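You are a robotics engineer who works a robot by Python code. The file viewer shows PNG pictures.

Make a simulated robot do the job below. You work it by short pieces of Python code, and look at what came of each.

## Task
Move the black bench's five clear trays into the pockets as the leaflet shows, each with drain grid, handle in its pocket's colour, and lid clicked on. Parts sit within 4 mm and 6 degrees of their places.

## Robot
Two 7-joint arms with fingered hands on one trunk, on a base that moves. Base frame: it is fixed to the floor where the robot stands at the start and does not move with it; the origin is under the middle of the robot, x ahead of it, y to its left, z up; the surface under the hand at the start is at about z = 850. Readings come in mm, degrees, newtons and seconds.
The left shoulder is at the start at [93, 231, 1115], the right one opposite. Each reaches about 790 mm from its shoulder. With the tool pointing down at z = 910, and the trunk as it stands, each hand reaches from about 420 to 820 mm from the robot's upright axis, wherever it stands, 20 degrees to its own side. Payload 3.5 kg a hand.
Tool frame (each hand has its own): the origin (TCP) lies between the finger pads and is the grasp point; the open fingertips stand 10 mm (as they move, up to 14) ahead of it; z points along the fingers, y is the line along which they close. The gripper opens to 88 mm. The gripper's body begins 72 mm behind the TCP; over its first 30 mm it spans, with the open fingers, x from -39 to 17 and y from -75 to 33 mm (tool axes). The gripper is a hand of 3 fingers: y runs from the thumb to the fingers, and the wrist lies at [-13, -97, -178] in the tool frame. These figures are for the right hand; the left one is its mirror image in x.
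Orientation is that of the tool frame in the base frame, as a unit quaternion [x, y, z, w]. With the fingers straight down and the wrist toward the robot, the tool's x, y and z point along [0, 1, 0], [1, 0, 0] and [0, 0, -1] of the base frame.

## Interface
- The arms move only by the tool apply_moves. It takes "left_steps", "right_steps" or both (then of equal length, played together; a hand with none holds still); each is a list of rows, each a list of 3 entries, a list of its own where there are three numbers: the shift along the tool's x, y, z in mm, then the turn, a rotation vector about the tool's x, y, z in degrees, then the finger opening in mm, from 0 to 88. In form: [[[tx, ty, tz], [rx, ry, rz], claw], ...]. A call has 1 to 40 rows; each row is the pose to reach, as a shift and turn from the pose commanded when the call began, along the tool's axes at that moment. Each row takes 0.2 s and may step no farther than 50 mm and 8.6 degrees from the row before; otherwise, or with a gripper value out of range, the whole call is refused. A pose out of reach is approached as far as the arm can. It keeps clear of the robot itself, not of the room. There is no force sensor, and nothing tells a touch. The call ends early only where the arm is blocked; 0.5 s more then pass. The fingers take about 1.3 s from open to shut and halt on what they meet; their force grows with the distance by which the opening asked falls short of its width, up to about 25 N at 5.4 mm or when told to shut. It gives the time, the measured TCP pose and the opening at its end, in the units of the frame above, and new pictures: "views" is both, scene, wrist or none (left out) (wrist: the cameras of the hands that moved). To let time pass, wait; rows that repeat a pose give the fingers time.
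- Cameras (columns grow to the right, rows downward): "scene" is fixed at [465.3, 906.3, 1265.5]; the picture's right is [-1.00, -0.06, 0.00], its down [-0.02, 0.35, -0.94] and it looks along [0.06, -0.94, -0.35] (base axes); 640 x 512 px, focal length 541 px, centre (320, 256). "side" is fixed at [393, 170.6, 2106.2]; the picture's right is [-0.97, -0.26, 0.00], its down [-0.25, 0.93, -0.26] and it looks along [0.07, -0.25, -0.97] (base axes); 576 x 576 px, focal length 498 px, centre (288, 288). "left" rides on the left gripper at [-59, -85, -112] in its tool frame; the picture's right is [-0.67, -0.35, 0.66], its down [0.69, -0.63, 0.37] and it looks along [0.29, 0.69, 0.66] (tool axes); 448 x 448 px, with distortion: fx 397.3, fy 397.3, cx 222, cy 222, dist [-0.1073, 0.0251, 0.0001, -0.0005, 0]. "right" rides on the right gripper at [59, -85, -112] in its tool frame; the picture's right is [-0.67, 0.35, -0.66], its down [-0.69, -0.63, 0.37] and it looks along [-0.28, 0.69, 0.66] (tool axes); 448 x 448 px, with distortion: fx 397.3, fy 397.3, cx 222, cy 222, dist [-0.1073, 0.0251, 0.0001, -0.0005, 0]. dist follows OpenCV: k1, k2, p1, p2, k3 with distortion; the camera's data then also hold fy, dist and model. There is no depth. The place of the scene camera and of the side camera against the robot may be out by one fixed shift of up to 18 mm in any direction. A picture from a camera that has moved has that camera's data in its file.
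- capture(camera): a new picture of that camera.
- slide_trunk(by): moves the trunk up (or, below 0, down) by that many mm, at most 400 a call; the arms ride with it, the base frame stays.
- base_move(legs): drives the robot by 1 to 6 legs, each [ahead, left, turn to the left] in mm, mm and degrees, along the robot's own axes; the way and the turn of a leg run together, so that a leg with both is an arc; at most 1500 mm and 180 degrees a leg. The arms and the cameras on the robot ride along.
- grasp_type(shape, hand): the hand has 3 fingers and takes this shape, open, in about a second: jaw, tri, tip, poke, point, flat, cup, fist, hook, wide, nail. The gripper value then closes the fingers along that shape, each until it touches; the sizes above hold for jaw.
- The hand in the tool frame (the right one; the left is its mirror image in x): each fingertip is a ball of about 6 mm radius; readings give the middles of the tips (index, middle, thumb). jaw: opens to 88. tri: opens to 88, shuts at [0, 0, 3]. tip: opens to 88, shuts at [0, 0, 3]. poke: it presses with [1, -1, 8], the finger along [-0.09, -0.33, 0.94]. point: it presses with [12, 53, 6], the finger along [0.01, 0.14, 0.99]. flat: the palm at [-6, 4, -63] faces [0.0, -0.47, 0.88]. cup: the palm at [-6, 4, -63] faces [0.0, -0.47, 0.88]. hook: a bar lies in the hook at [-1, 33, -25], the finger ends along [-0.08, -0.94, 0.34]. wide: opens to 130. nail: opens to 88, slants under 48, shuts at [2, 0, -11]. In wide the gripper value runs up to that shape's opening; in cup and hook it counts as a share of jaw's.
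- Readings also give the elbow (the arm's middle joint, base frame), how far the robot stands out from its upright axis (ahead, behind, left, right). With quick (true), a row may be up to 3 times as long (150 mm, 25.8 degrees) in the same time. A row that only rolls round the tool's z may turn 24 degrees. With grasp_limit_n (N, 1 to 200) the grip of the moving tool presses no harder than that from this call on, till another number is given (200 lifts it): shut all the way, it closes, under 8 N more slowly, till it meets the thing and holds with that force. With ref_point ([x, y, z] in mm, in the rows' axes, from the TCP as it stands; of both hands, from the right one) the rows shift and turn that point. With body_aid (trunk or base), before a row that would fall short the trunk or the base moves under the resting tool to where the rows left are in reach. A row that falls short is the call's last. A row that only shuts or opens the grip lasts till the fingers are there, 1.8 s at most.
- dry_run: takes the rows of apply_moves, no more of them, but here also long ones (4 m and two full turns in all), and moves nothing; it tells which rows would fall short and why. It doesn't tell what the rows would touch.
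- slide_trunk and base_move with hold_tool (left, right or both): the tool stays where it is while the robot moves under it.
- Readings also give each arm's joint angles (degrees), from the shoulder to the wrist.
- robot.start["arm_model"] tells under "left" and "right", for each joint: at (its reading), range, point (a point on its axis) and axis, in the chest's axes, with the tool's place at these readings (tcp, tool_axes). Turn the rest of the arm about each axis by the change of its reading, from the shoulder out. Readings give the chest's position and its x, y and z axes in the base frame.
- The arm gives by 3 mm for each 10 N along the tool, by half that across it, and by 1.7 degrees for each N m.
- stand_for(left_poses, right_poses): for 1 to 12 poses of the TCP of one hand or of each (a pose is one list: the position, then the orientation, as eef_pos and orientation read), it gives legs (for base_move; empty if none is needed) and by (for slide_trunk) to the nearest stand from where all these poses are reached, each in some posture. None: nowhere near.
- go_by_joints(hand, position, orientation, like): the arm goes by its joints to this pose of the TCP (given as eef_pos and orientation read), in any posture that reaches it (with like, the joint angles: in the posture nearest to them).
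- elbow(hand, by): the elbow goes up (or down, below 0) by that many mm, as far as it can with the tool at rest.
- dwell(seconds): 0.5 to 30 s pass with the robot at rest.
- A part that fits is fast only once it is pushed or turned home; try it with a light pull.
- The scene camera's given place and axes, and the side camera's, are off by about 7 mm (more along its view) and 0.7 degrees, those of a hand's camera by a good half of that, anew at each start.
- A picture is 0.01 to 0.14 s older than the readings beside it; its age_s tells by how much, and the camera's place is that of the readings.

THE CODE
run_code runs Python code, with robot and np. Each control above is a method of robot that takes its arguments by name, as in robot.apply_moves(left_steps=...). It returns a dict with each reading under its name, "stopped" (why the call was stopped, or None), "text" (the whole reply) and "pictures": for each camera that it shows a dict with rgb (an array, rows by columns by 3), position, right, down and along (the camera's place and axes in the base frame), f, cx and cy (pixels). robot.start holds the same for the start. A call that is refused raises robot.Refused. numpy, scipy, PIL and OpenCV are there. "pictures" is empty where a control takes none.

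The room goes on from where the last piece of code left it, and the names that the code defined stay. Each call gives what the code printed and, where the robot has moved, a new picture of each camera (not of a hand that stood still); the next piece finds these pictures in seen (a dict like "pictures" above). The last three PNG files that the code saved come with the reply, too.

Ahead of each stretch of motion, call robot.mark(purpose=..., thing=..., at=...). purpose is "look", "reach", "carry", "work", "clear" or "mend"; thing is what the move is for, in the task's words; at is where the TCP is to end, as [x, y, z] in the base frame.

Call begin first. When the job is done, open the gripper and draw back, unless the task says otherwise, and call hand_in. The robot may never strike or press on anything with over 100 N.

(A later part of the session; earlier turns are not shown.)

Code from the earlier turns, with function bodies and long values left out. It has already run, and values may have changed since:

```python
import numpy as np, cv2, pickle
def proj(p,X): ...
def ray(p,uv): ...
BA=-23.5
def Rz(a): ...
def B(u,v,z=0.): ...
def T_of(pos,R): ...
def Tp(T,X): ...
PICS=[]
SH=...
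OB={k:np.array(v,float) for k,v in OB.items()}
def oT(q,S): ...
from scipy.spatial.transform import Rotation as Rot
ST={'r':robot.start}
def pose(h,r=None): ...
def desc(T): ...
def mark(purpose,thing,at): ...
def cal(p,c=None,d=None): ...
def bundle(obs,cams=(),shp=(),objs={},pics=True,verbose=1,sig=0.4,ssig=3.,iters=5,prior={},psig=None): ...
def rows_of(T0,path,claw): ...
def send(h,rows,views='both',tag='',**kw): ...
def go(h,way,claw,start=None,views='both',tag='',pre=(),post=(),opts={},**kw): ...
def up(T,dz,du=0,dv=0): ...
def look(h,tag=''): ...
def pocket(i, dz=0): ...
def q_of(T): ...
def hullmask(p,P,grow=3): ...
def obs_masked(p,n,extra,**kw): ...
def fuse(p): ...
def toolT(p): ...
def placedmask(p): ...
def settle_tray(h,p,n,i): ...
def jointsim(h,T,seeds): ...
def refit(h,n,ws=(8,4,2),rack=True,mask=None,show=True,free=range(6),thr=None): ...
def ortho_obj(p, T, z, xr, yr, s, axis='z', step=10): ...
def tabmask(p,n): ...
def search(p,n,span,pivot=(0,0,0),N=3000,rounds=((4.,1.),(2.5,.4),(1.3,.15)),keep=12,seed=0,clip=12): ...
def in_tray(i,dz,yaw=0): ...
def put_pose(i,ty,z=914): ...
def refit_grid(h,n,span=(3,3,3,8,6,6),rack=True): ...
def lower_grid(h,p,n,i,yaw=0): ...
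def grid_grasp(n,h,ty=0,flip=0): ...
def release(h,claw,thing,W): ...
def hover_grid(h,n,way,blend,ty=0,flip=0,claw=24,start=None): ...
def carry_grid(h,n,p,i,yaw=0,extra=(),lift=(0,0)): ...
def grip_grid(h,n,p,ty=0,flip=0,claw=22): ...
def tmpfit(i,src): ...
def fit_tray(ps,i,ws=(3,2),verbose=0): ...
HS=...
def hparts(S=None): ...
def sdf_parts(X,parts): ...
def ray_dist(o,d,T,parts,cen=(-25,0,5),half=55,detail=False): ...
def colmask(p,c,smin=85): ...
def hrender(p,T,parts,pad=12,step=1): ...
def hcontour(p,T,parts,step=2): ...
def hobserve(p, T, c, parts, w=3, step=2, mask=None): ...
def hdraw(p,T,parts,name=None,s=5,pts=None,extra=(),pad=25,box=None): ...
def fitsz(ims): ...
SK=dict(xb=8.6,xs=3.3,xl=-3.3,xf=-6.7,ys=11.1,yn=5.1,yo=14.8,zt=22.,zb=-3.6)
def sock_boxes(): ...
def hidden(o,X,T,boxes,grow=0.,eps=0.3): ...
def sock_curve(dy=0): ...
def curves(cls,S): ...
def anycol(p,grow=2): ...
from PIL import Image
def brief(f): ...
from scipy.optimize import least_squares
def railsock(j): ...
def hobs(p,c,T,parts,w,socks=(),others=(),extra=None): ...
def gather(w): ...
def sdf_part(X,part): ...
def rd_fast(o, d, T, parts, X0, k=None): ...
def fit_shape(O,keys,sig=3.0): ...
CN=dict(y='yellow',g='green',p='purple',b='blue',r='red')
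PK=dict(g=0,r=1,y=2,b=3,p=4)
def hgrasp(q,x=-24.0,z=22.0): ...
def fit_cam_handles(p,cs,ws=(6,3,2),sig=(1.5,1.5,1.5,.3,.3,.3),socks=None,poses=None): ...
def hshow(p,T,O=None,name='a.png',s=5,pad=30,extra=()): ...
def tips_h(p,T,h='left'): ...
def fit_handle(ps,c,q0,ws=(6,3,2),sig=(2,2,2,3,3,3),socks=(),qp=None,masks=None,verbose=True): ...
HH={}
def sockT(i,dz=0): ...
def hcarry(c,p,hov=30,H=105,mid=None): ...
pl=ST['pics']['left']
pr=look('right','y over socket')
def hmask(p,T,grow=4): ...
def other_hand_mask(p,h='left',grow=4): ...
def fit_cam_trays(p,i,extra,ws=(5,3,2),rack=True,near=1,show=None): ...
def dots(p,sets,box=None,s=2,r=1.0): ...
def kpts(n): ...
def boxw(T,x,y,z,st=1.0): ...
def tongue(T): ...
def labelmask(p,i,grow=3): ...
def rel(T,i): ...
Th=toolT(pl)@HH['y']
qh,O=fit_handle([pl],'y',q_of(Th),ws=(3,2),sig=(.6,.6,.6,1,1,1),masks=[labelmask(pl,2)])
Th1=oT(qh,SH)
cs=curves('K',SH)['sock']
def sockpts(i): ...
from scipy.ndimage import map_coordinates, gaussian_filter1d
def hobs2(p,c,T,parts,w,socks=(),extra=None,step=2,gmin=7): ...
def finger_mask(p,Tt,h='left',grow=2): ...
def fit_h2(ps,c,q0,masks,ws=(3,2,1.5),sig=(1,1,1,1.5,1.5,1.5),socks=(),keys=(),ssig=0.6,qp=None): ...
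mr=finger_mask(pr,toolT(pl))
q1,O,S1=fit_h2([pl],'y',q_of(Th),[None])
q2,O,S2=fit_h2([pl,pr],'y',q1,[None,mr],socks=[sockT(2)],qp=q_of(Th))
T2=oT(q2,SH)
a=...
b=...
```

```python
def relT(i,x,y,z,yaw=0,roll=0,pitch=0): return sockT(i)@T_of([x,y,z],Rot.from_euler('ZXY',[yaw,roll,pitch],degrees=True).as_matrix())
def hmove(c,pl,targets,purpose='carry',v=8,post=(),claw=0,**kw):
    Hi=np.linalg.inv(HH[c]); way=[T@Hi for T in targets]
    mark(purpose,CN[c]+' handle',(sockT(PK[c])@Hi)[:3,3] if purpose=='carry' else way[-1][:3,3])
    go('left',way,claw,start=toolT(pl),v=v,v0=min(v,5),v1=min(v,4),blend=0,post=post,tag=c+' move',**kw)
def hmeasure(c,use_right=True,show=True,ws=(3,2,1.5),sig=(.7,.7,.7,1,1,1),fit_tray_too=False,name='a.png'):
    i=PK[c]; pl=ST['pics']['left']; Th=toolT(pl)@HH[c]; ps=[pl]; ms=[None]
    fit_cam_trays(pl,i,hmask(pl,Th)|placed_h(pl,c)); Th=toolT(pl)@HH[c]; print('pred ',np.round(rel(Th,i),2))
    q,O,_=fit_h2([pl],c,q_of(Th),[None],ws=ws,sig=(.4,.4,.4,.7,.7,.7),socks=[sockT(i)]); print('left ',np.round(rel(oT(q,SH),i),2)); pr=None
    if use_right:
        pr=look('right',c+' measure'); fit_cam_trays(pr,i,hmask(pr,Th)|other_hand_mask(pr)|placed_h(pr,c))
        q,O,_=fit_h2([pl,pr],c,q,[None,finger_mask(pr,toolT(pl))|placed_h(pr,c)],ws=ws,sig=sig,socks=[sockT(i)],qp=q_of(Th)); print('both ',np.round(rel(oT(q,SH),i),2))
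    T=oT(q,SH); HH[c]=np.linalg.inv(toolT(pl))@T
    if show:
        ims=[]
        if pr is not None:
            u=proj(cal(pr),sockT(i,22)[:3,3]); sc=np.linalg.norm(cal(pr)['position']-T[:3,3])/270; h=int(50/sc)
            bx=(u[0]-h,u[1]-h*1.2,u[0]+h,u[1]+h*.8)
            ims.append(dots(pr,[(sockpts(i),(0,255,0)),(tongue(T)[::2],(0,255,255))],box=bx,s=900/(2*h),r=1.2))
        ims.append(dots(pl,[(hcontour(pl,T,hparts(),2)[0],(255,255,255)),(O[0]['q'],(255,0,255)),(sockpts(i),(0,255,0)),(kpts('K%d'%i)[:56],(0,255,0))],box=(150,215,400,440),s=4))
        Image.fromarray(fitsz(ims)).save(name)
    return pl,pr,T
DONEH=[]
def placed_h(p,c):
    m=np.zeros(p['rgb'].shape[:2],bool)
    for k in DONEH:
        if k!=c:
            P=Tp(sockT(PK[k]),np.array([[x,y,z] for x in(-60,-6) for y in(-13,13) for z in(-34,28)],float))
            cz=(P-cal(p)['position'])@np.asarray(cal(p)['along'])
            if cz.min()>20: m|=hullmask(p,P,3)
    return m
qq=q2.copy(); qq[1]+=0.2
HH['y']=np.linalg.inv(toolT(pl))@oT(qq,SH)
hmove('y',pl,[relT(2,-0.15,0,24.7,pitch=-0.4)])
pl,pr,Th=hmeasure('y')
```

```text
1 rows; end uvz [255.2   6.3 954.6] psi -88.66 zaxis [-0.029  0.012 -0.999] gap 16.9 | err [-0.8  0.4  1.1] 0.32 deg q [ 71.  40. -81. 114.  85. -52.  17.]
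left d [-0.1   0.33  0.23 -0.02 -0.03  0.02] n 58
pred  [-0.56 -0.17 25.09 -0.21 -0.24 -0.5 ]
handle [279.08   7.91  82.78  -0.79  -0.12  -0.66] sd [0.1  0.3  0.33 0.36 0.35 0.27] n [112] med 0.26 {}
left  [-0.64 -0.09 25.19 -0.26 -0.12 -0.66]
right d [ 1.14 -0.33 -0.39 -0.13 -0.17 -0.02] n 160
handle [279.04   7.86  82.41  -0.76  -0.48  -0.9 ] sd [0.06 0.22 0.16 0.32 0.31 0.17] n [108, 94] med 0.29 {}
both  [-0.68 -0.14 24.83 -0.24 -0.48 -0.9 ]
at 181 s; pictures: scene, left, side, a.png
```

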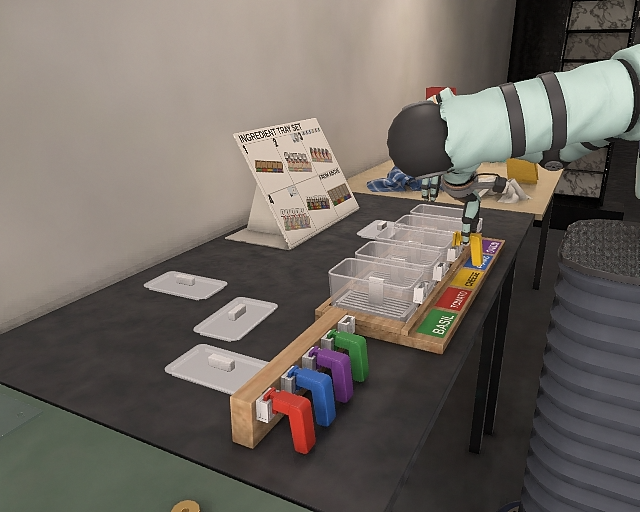

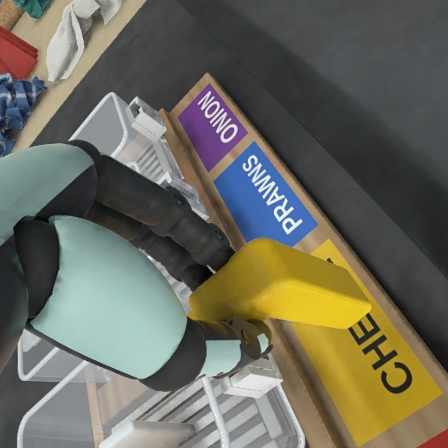

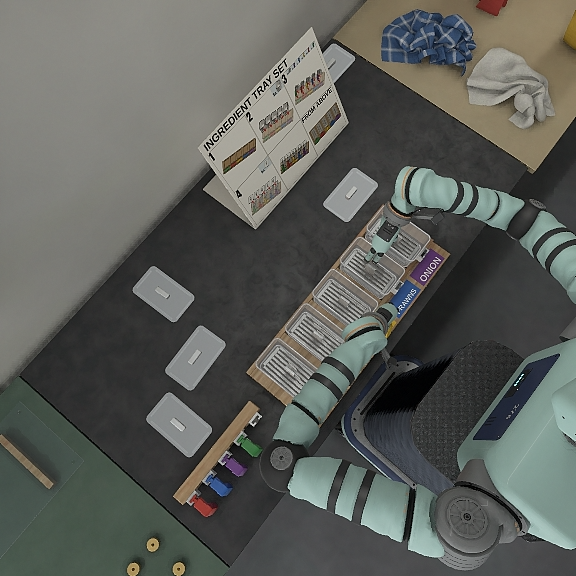

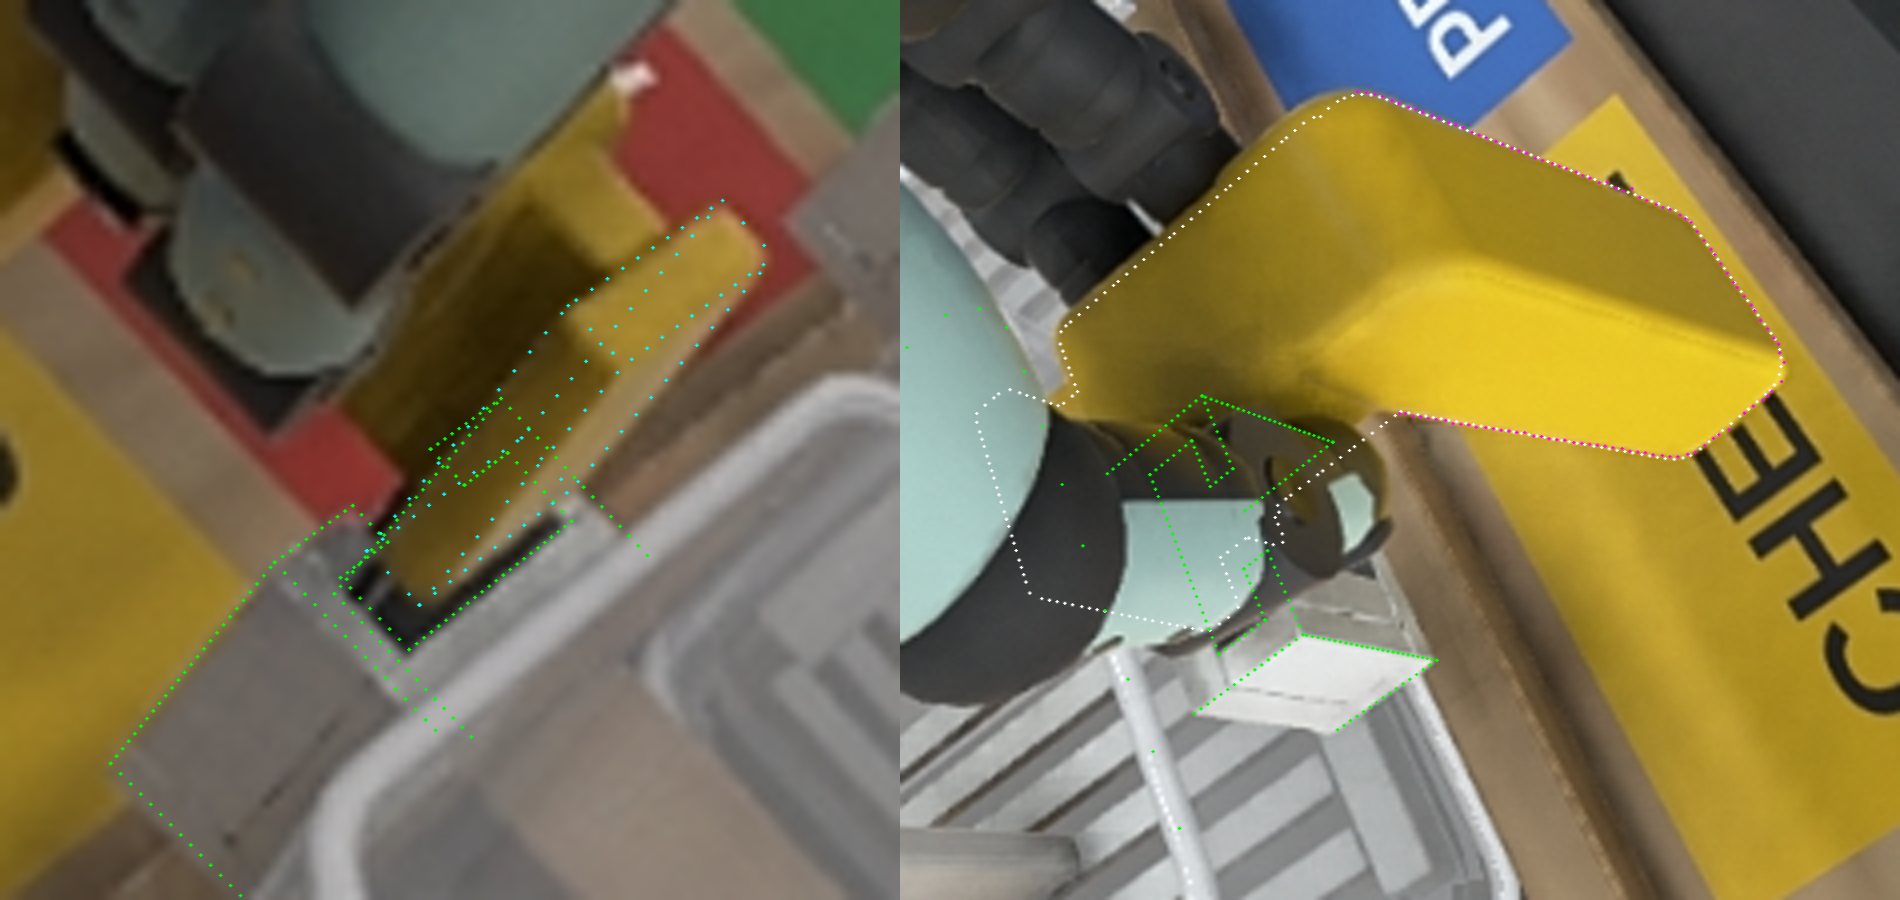

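```python
def hrows(c,pl,targets,purpose='carry',claw=0,at=None,**kw):
    Hi=np.linalg.inv(HH[c]); way=[T@Hi for T in targets]
    mark(purpose,CN[c]+' handle',way[-1][:3,3] if at is None else at)
    r=send('left',rows_of(toolT(pl),way,claw),tag=c+' '+purpose,**kw); print(desc(pose('left')),'gap',ST['r']['left_finger_gap'],r['stopped']); return r
hrows('y',pl,[relT(2,-0.05,0.0,z,pitch=-0.7,roll=-0.3) for z in (24.0,21.5,18.5)])
pl,pr,Th=hmeasure('y')
```

```text
uvz [257.2   5.5 947.9] psi -88.08 zaxis [-0.035  0.019 -0.999] gap 17.0 None
left d [ 0.22  0.01 -0.19  0.   -0.05 -0.05] n 54
pred  [ 0.02 -0.14 18.49  0.29 -0.02 -0.58]
handle [279.8    7.92  76.52  -0.28   0.08  -0.81] sd [0.11 0.33 0.51 0.36 0.36 0.27] n [110] med 0.24 {}
left  [ 0.09 -0.08 18.94  0.24  0.08 -0.81]
right d [ 0.76 -0.48 -0.38 -0.1  -0.17 -0.03] n 144
handle [279.73   7.98  76.52  -0.27  -0.21  -0.98] sd [0.07 0.25 0.16 0.35 0.31 0.17] n [105, 86] med 0.26 {}
both  [ 0.01 -0.02 18.94  0.26 -0.21 -0.98]
at 182 s; pictures: scene, left, side, a.png
```

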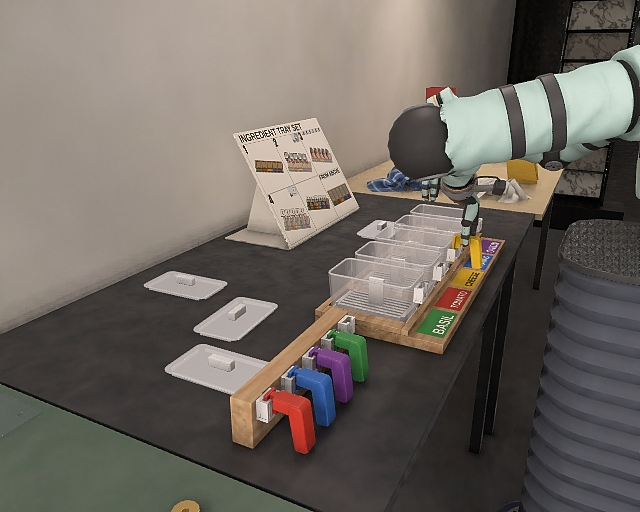

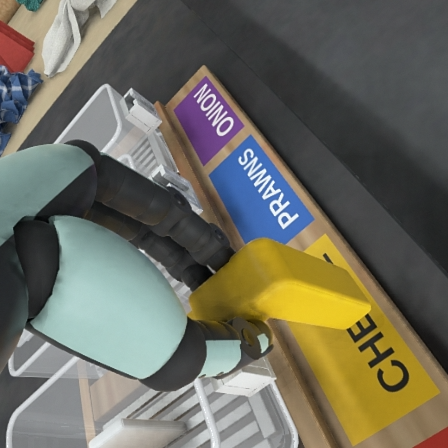

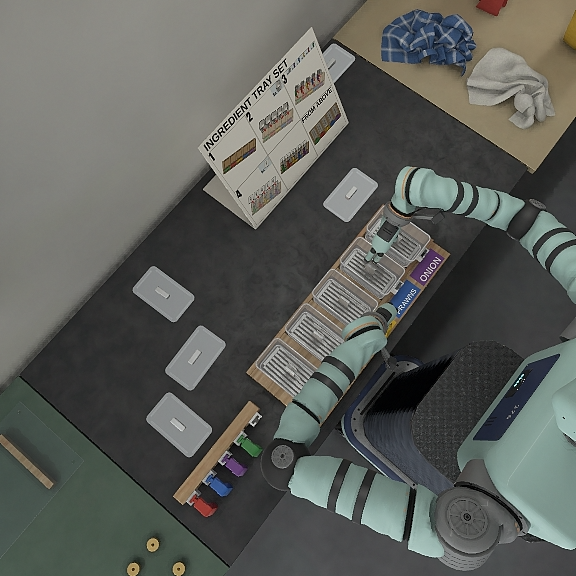

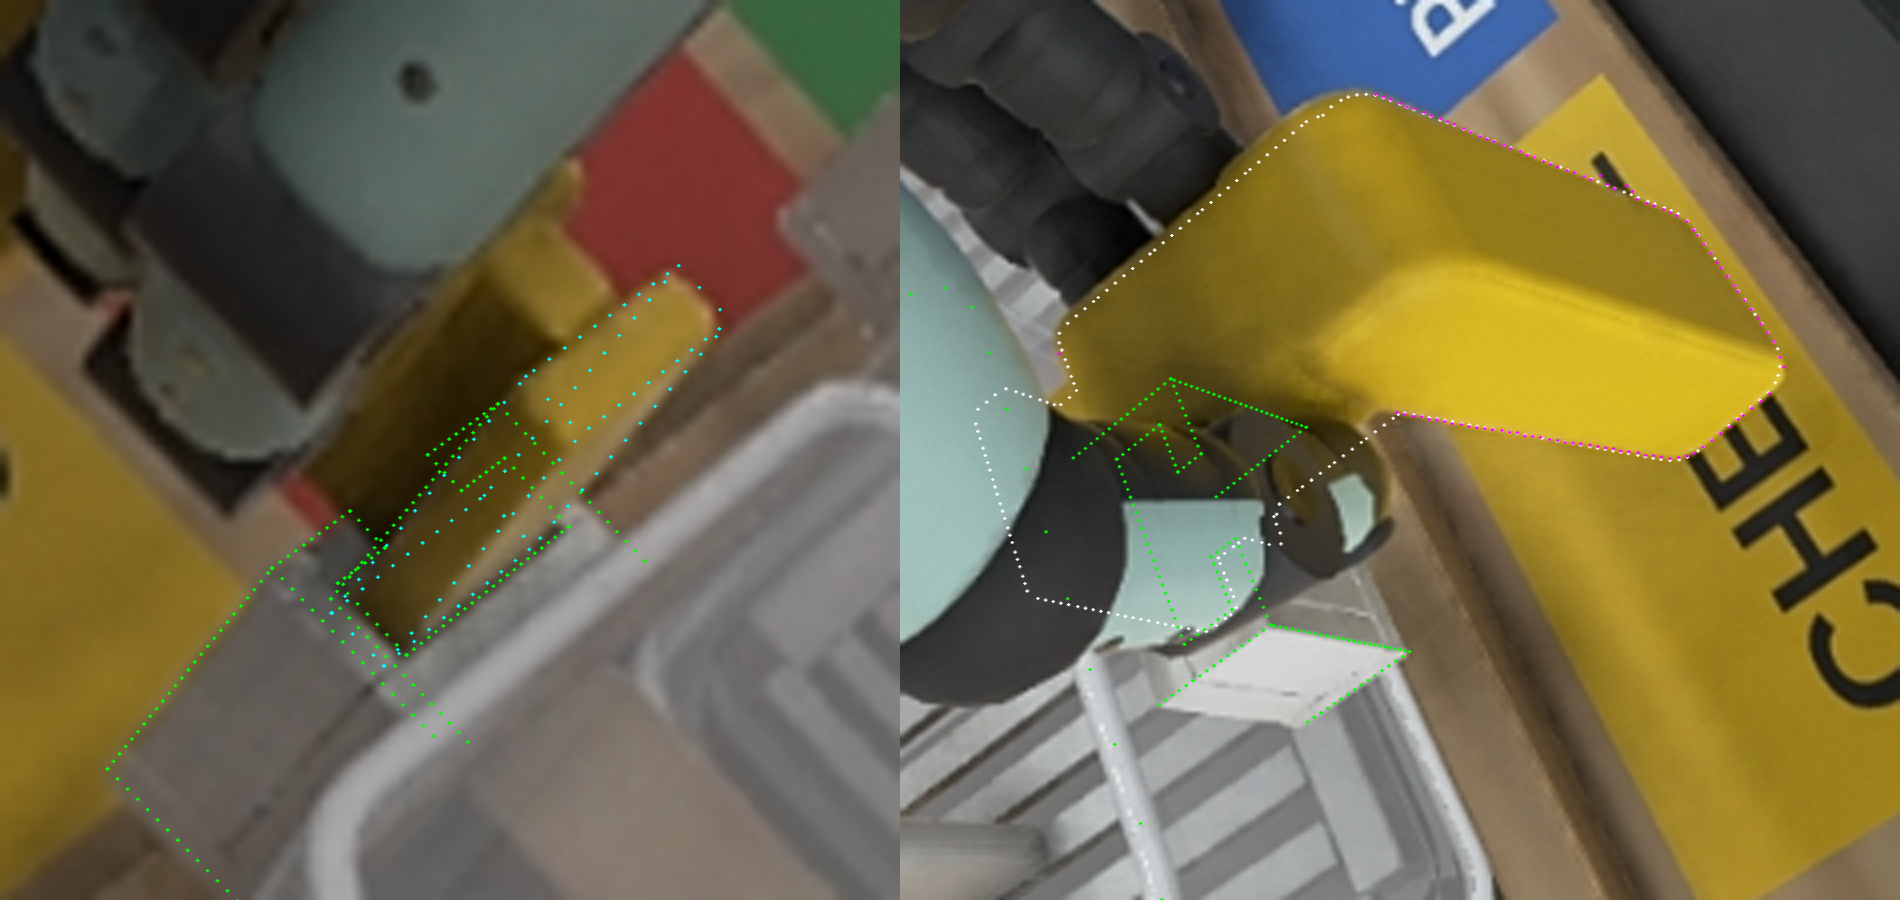

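```python
hrows('y',pl,[relT(2,-0.1,0.0,z,pitch=-0.9,roll=-0.2,yaw=.2) for z in (14,8,3,0,-1.0)],purpose='work')
pl,pr,Th=hmeasure('y')
print(OB['Tp2']); sv=OB['Tp2'].copy()
OB['K2']=sv.copy(); o=obs_masked(pr,'K2',hmask(pr,Th)|other_hand_mask(pr),w=4); bundle(o,objs={'K2':range(6)},pics=False,verbose=0); print('tray now',np.round(OB['K2']-sv,2))
```

```text
uvz [256.6   5.5 928.4] psi -88.20 zaxis [-0.035  0.019 -0.999] gap 16.1 None
left d [-0.08 -0.17 -0.3   0.   -0.03 -0.05] n 44
pred  [ 0.38 -0.25 -0.13  0.21 -0.19 -0.96]
handle [280.31   7.74  57.68   0.21   0.26  -1.85] sd [0.14 0.35 0.46 0.43 0.65 0.45] n [106] med 0.35 {}
left  [ 0.59 -0.25  0.1   0.74  0.26 -1.85]
right d [ 0.73 -0.38 -0.25 -0.08 -0.16 -0.09] n 129
handle [279.9    7.68  57.69  -0.51  -1.14  -2.06] sd [0.09 0.3  0.19 0.39 0.35 0.21] n [102, 79] med 0.36 {}
both  [ 0.19 -0.31  0.1  -0.   -1.14 -2.06]
[361.01619946   7.25046426  17.98150881  -0.5271192    0.           0.        ]
tray now [ 0.26  0.23  0.42  0.38  0.49 -0.11]
at 183 s; pictures: scene, left, side, a.png
```

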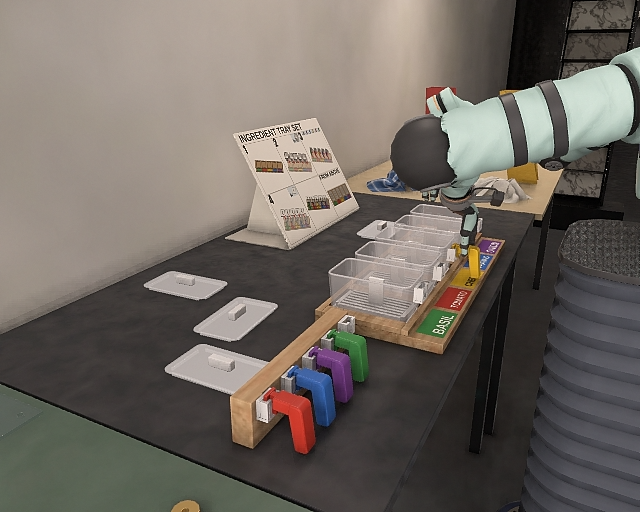

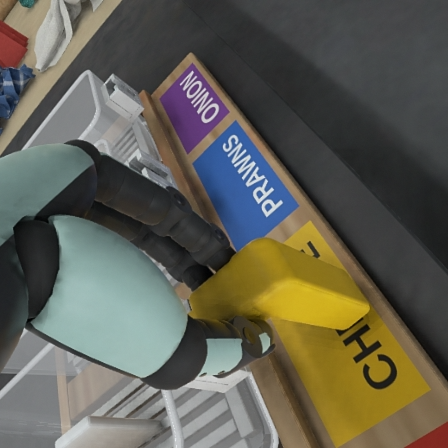

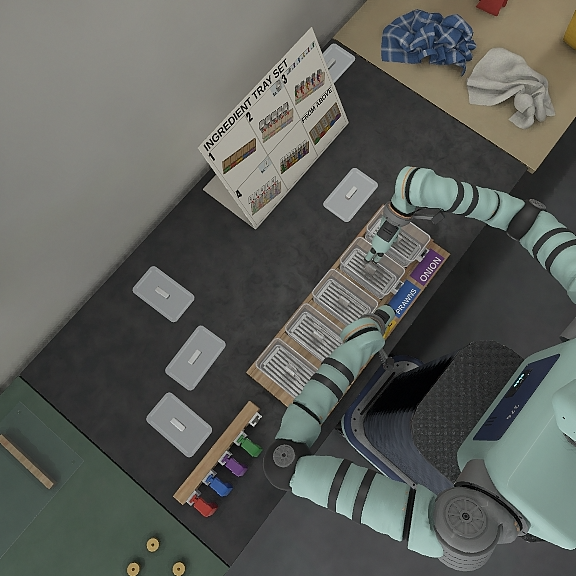

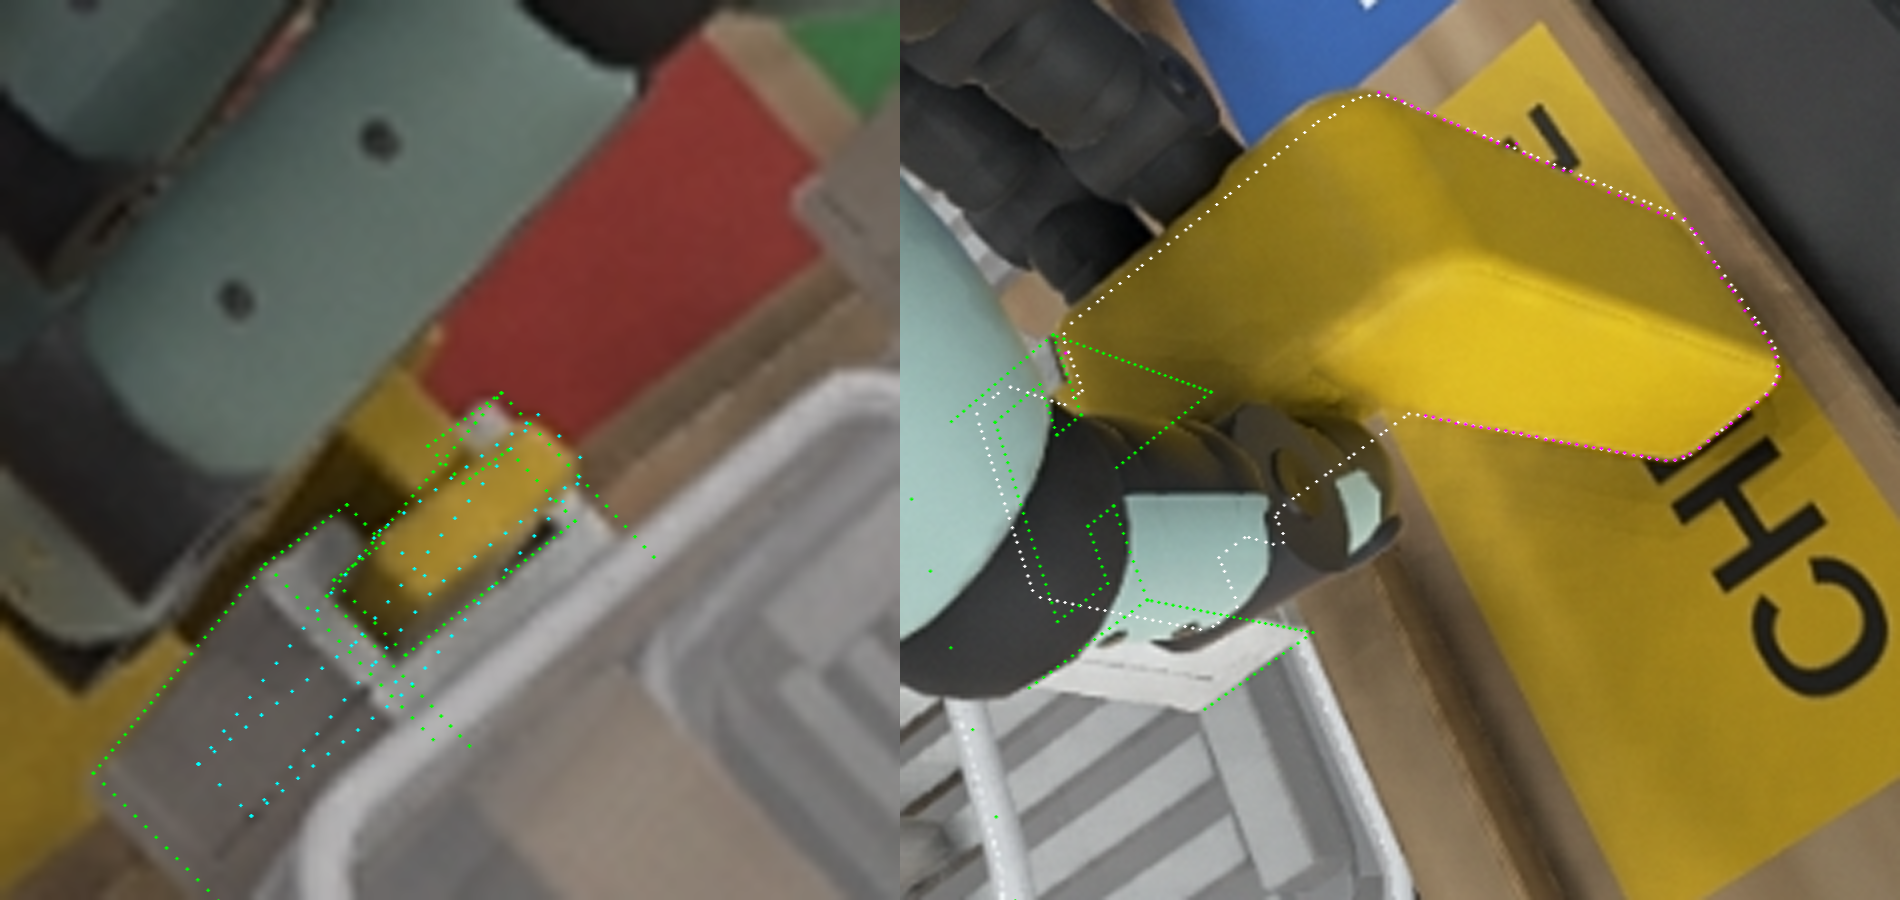

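```python
def zrows(h,dzs,claw,purpose,thing,du=0,dv=0,**kw):
    T0=pose(h); way=[up(T0,d,du*(k+1)/len(dzs),dv*(k+1)/len(dzs)) for k,d in enumerate(dzs)]
    mark(purpose,thing,way[-1][:3,3]); r=send(h,rows_of(T0,way,claw),tag=thing+' '+purpose,**kw); print(desc(pose(h)),'gap',ST['r'][h+'_finger_gap'],r['stopped']); return r
def tray_now(ps,i,masks,free=range(6)):
    sv=OB['Tp%d'%i].copy(); n='K%d'%i; OB[n]=sv.copy()
    for w in (6,3,2):
        o=[x for p_,m in zip(ps,masks) for x in obs_masked(p_,n,m,w=w)]; bundle(o,objs={n:list(free)},pics=False,verbose=0,sig=max(.4,w/5))
    print('tray moved by',np.round(OB[n]-sv,2)); return OB[n].copy()
zrows('left',[-1,-2,-2],0,'work','yellow handle')
pl,pr,Th=hmeasure('y'); tray_now([pr,pl],2,[hmask(pr,Th)|other_hand_mask(pr),hmask(pl,Th)])
```

```text
uvz [256.5   5.7 927.2] psi -88.20 zaxis [-0.035  0.019 -0.999] gap 17.0 None
left d [ 0.04 -0.1   0.3  -0.05 -0.02 -0.08] n 46
pred  [-0.69 -0.02 -1.36  0.01 -1.16 -2.01]
handle [279.81   7.91  58.09  -0.55  -0.15  -2.36] sd [0.16 0.36 0.47 0.4  0.45 0.36] n [96] med 0.3 {}
left  [ 0.1  -0.09  0.51 -0.03 -0.15 -2.36]
right d [ 1.07  0.07 -0.09 -0.03 -0.19 -0.11] n 139
handle [279.87   7.91  57.3   -0.21  -1.09  -3.4 ] sd [0.08 0.29 0.19 0.38 0.33 0.2 ] n [102, 84] med 0.37 {}
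both  [ 0.15 -0.09 -0.28  0.29 -1.09 -3.4 ]
tray moved by [ 0.61  0.18  0.88  0.31  0.4  -0.63]
at 184 s; pictures: scene, side, a.png
```

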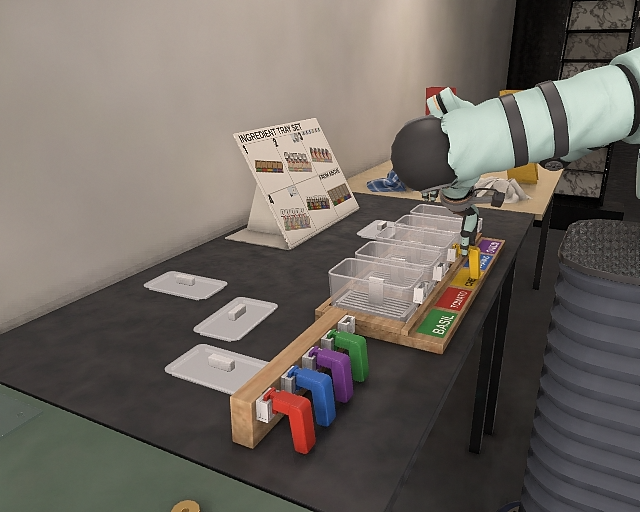

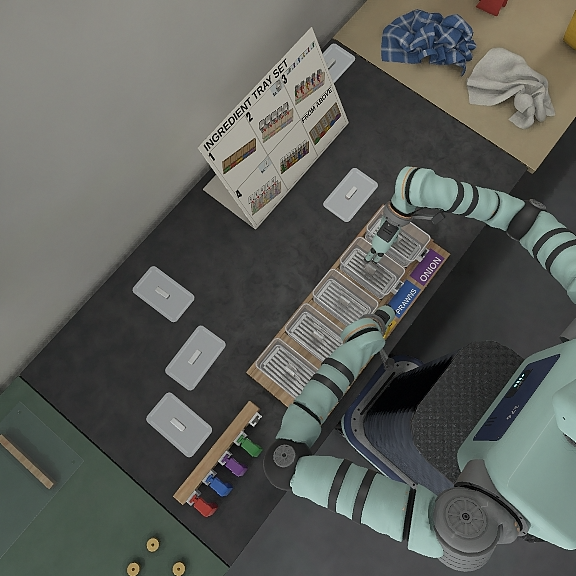

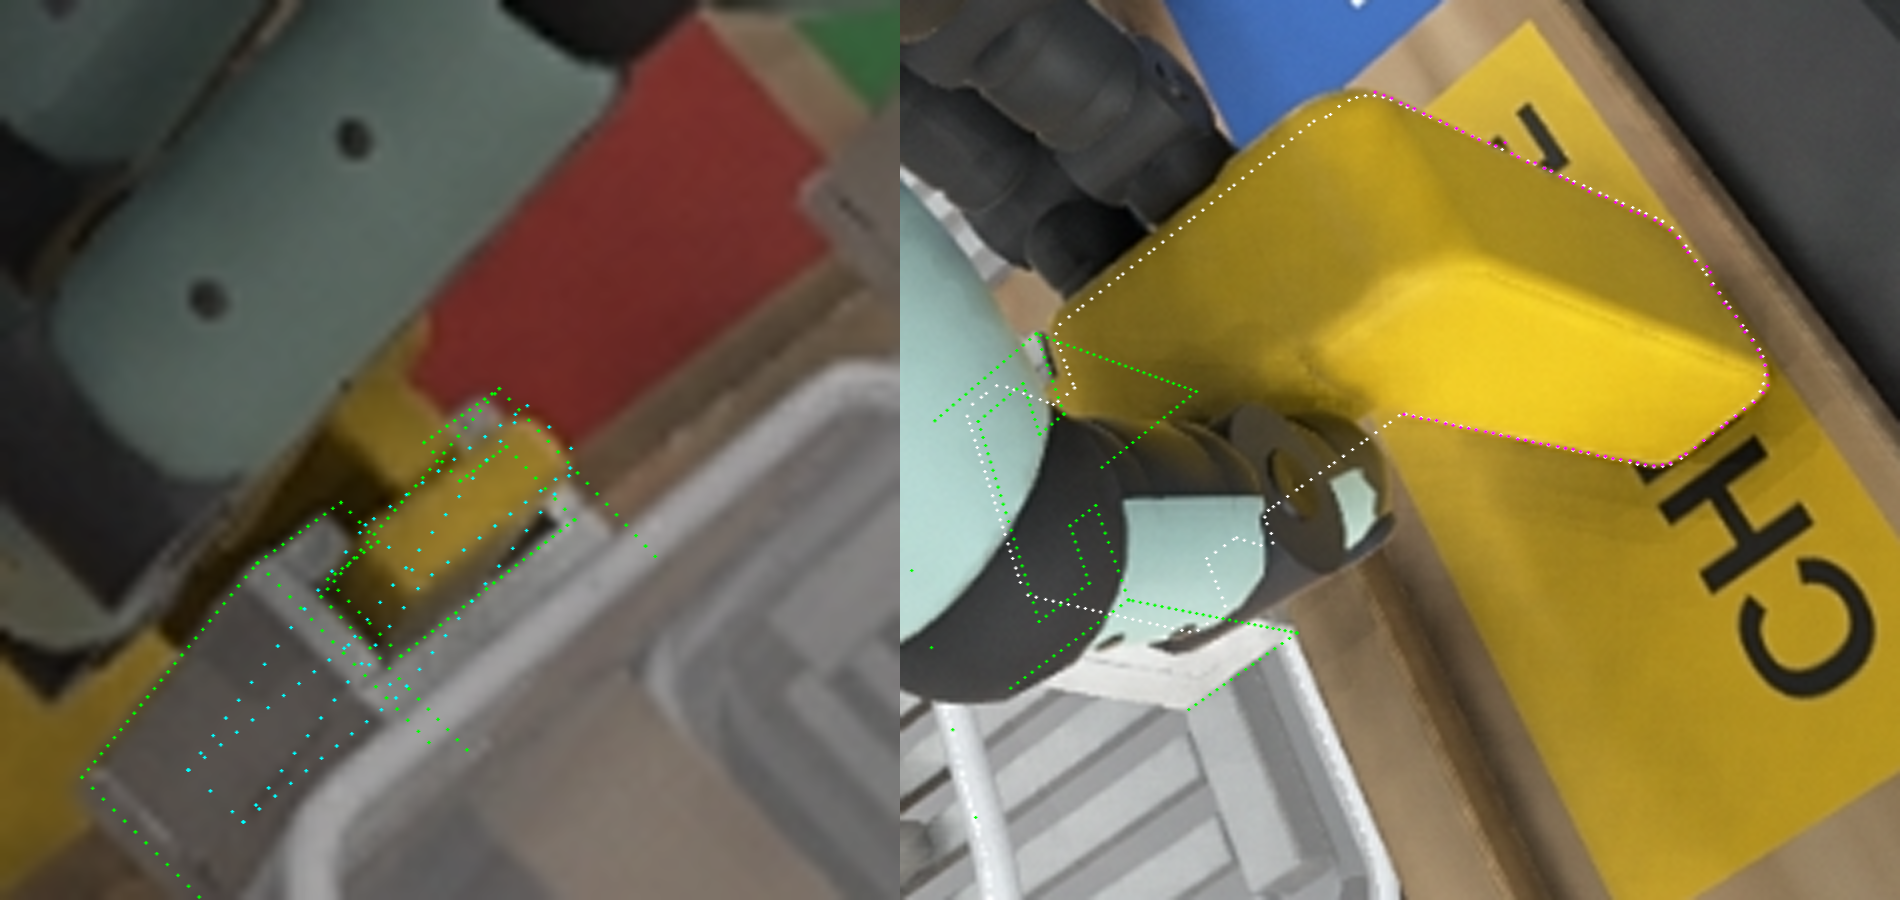

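```python
zrows('left',[3,6.5],0,'work','yellow handle')
pl,pr,Th=hmeasure('y'); tray_now([pr,pl],2,[hmask(pr,Th)|other_hand_mask(pr),hmask(pl,Th)])
```

```text
uvz [255.8   5.1 932.7] psi -88.08 zaxis [-0.033  0.019 -0.999] gap 16.5 None
left d [ 0.03  0.1  -0.07 -0.02  0.02 -0.01] n 46
pred  [ 0.77 -0.31  5.35  0.3  -1.01 -3.53]
handle [279.85   7.95  62.43   0.06  -0.58  -1.4 ] sd [0.15 0.48 0.53 0.47 0.42 0.33] n [109] med 0.29 {}
left  [ 0.13 -0.05  4.85  0.58 -0.58 -1.4 ]
right d [ 0.72 -0.18 -0.16 -0.07 -0.13 -0.06] n 137
handle [279.96   7.42  60.96  -0.09  -0.83  -1.38] sd [0.07 0.26 0.18 0.37 0.33 0.19] n [103, 77] med 0.36 {}
both  [ 0.24 -0.57  3.38  0.42 -0.83 -1.38]
tray moved by [0.58 0.22 0.33 0.62 0.54 0.01]
at 185 s; pictures: scene, left, side, a.png
```

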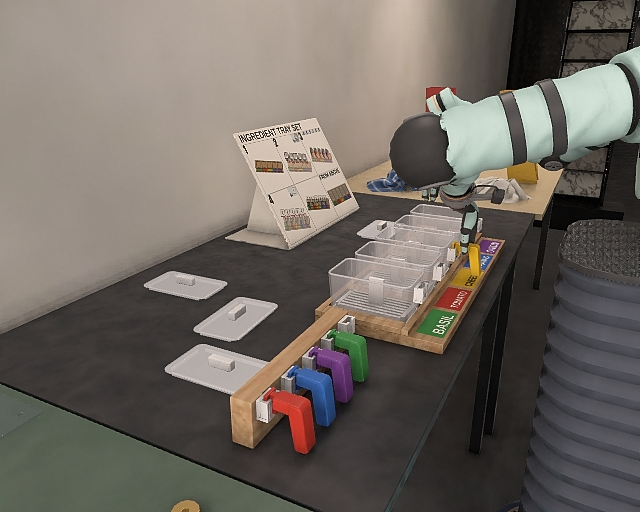

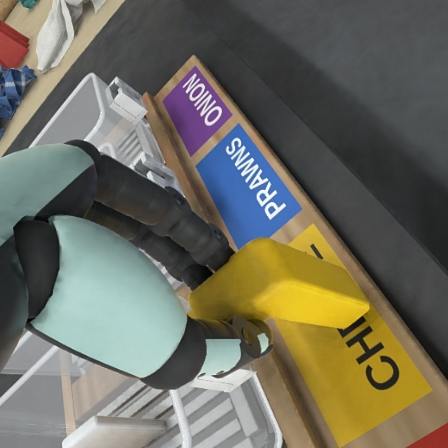

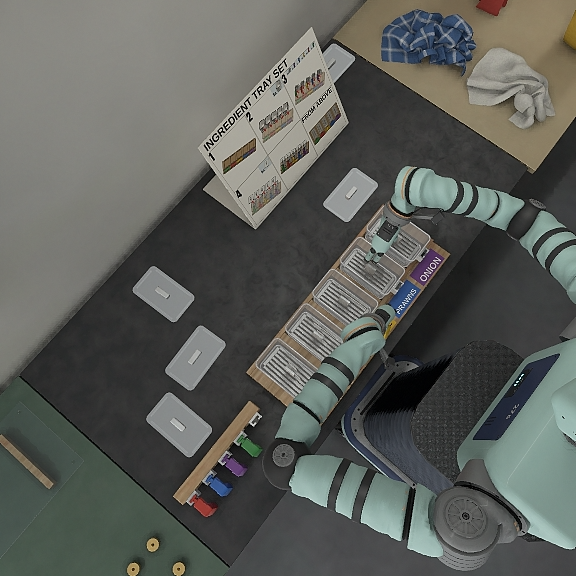

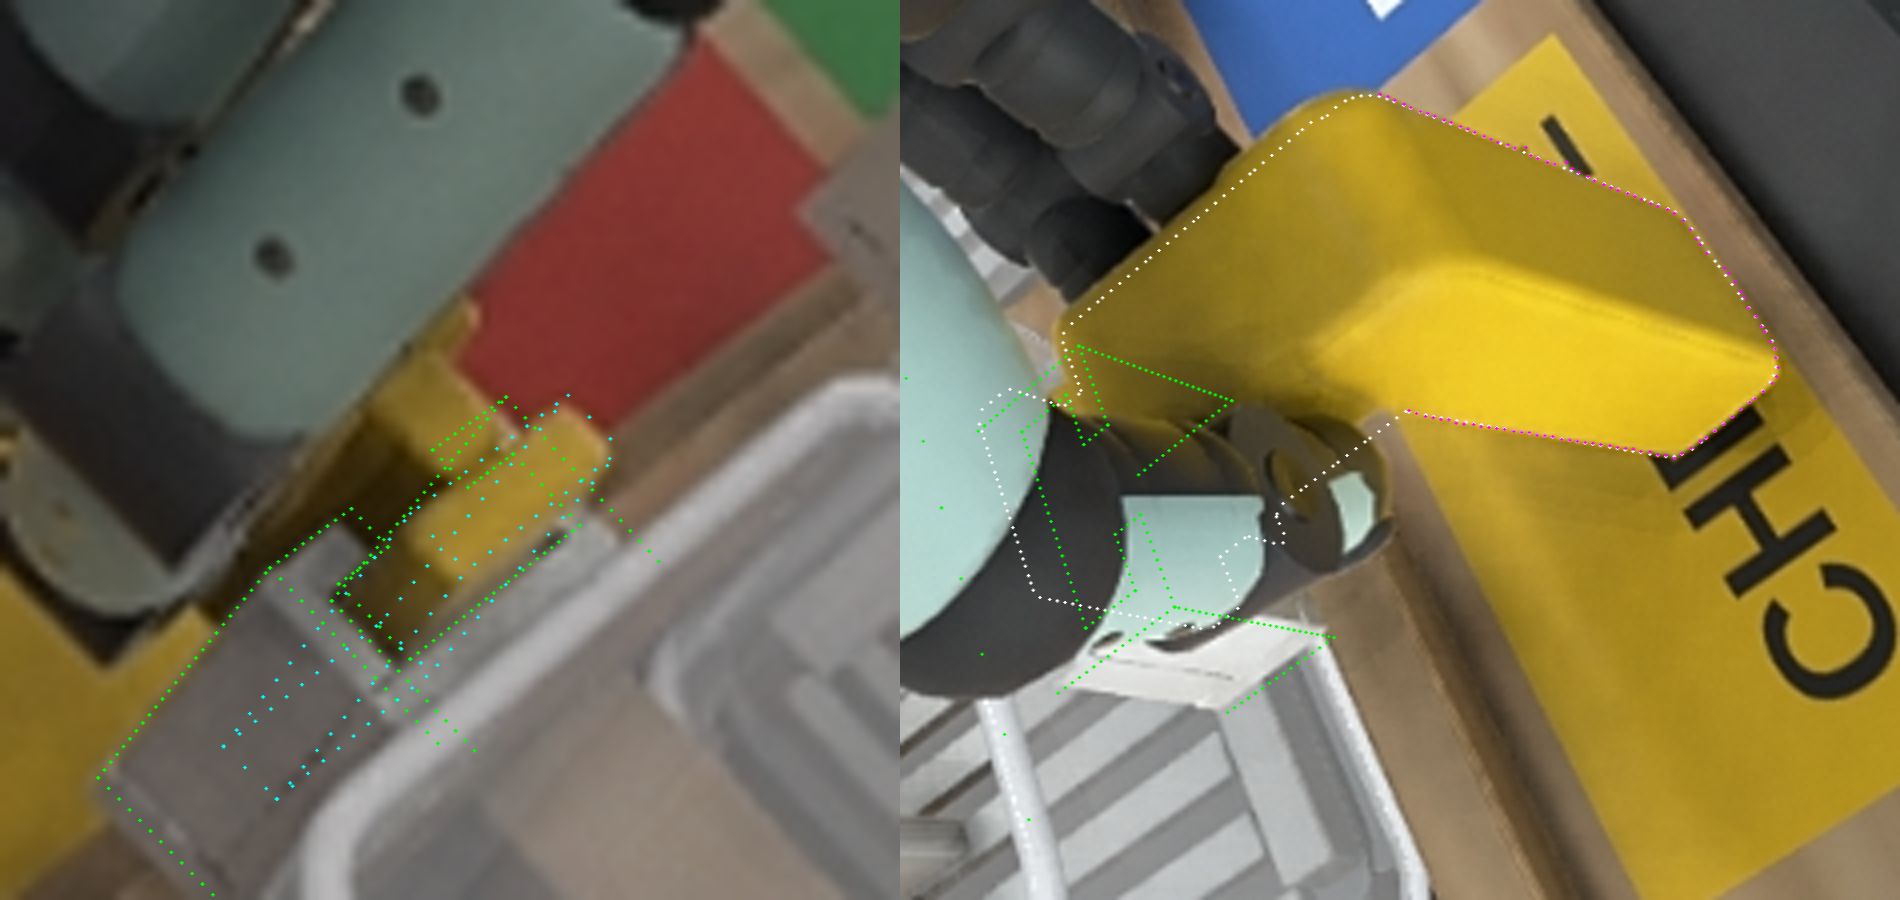

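```python
def leaf(p,s=3.0):
    vv,hh=np.meshgrid(np.arange(-10,-445,-1/s),np.arange(310,-5,-1/s))
    L=np.hypot(149,265); U=666+hh*149/L; Z=850+hh*265/L
    X=np.stack([U,vv,Z],-1).reshape(-1,3); R=Rz(BA); Xb=X@R.T if np.allclose(R@np.array([1,2,3.]),B(1,2,3)) else np.array([B(*x) for x in X])
    uv=proj(cal(p),Xb).reshape(*vv.shape,2).astype(np.float32)
    return cv2.remap(p['rgb'],uv[...,0],uv[...,1],cv2.INTER_CUBIC)
cands=[]
for i,p_ in enumerate(PICS):
    if p_['cam'] not in('left','right'): continue
    pc=cal(p_)
    for nm,pt in (('s3',B(778,-366,1050)),('s4',B(700,-90,910))):
        u=proj(pc,pt); d=np.linalg.norm(pt-pc['position'])
        if 30<u[0]<418 and 30<u[1]<418:
            m=p_.get('mask'); 
            if m is None or not m[int(u[1]),int(u[0])]: cands.append((nm,round(d),i))
print(sorted(cands)[:8],[c for c in sorted(cands) if c[0]=='s4'][:8])
i3=[c for c in sorted(cands) if c[0]=='s3'][0][2]; i4=[c for c in sorted(cands) if c[0]=='s4'][0][2]
Image.fromarray(leaf(PICS[i3])).save('a.png'); Image.fromarray(leaf(PICS[i4])).save('b.png')
```

```text
[('s3', 413, 62), ('s3', 605, 47), ('s3', 690, 6), ('s3', 690, 10), ('s4', 334, 17), ('s4', 354, 13), ('s4', 354, 14), ('s4', 496, 1)] [('s4', 334, 17), ('s4', 354, 13), ('s4', 354, 14), ('s4', 496, 1), ('s4', 545, 64), ('s4', 585, 10), ('s4', 630, 62), ('s4', 635, 136)]
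at 185 s; pictures: a.png, b.png
```

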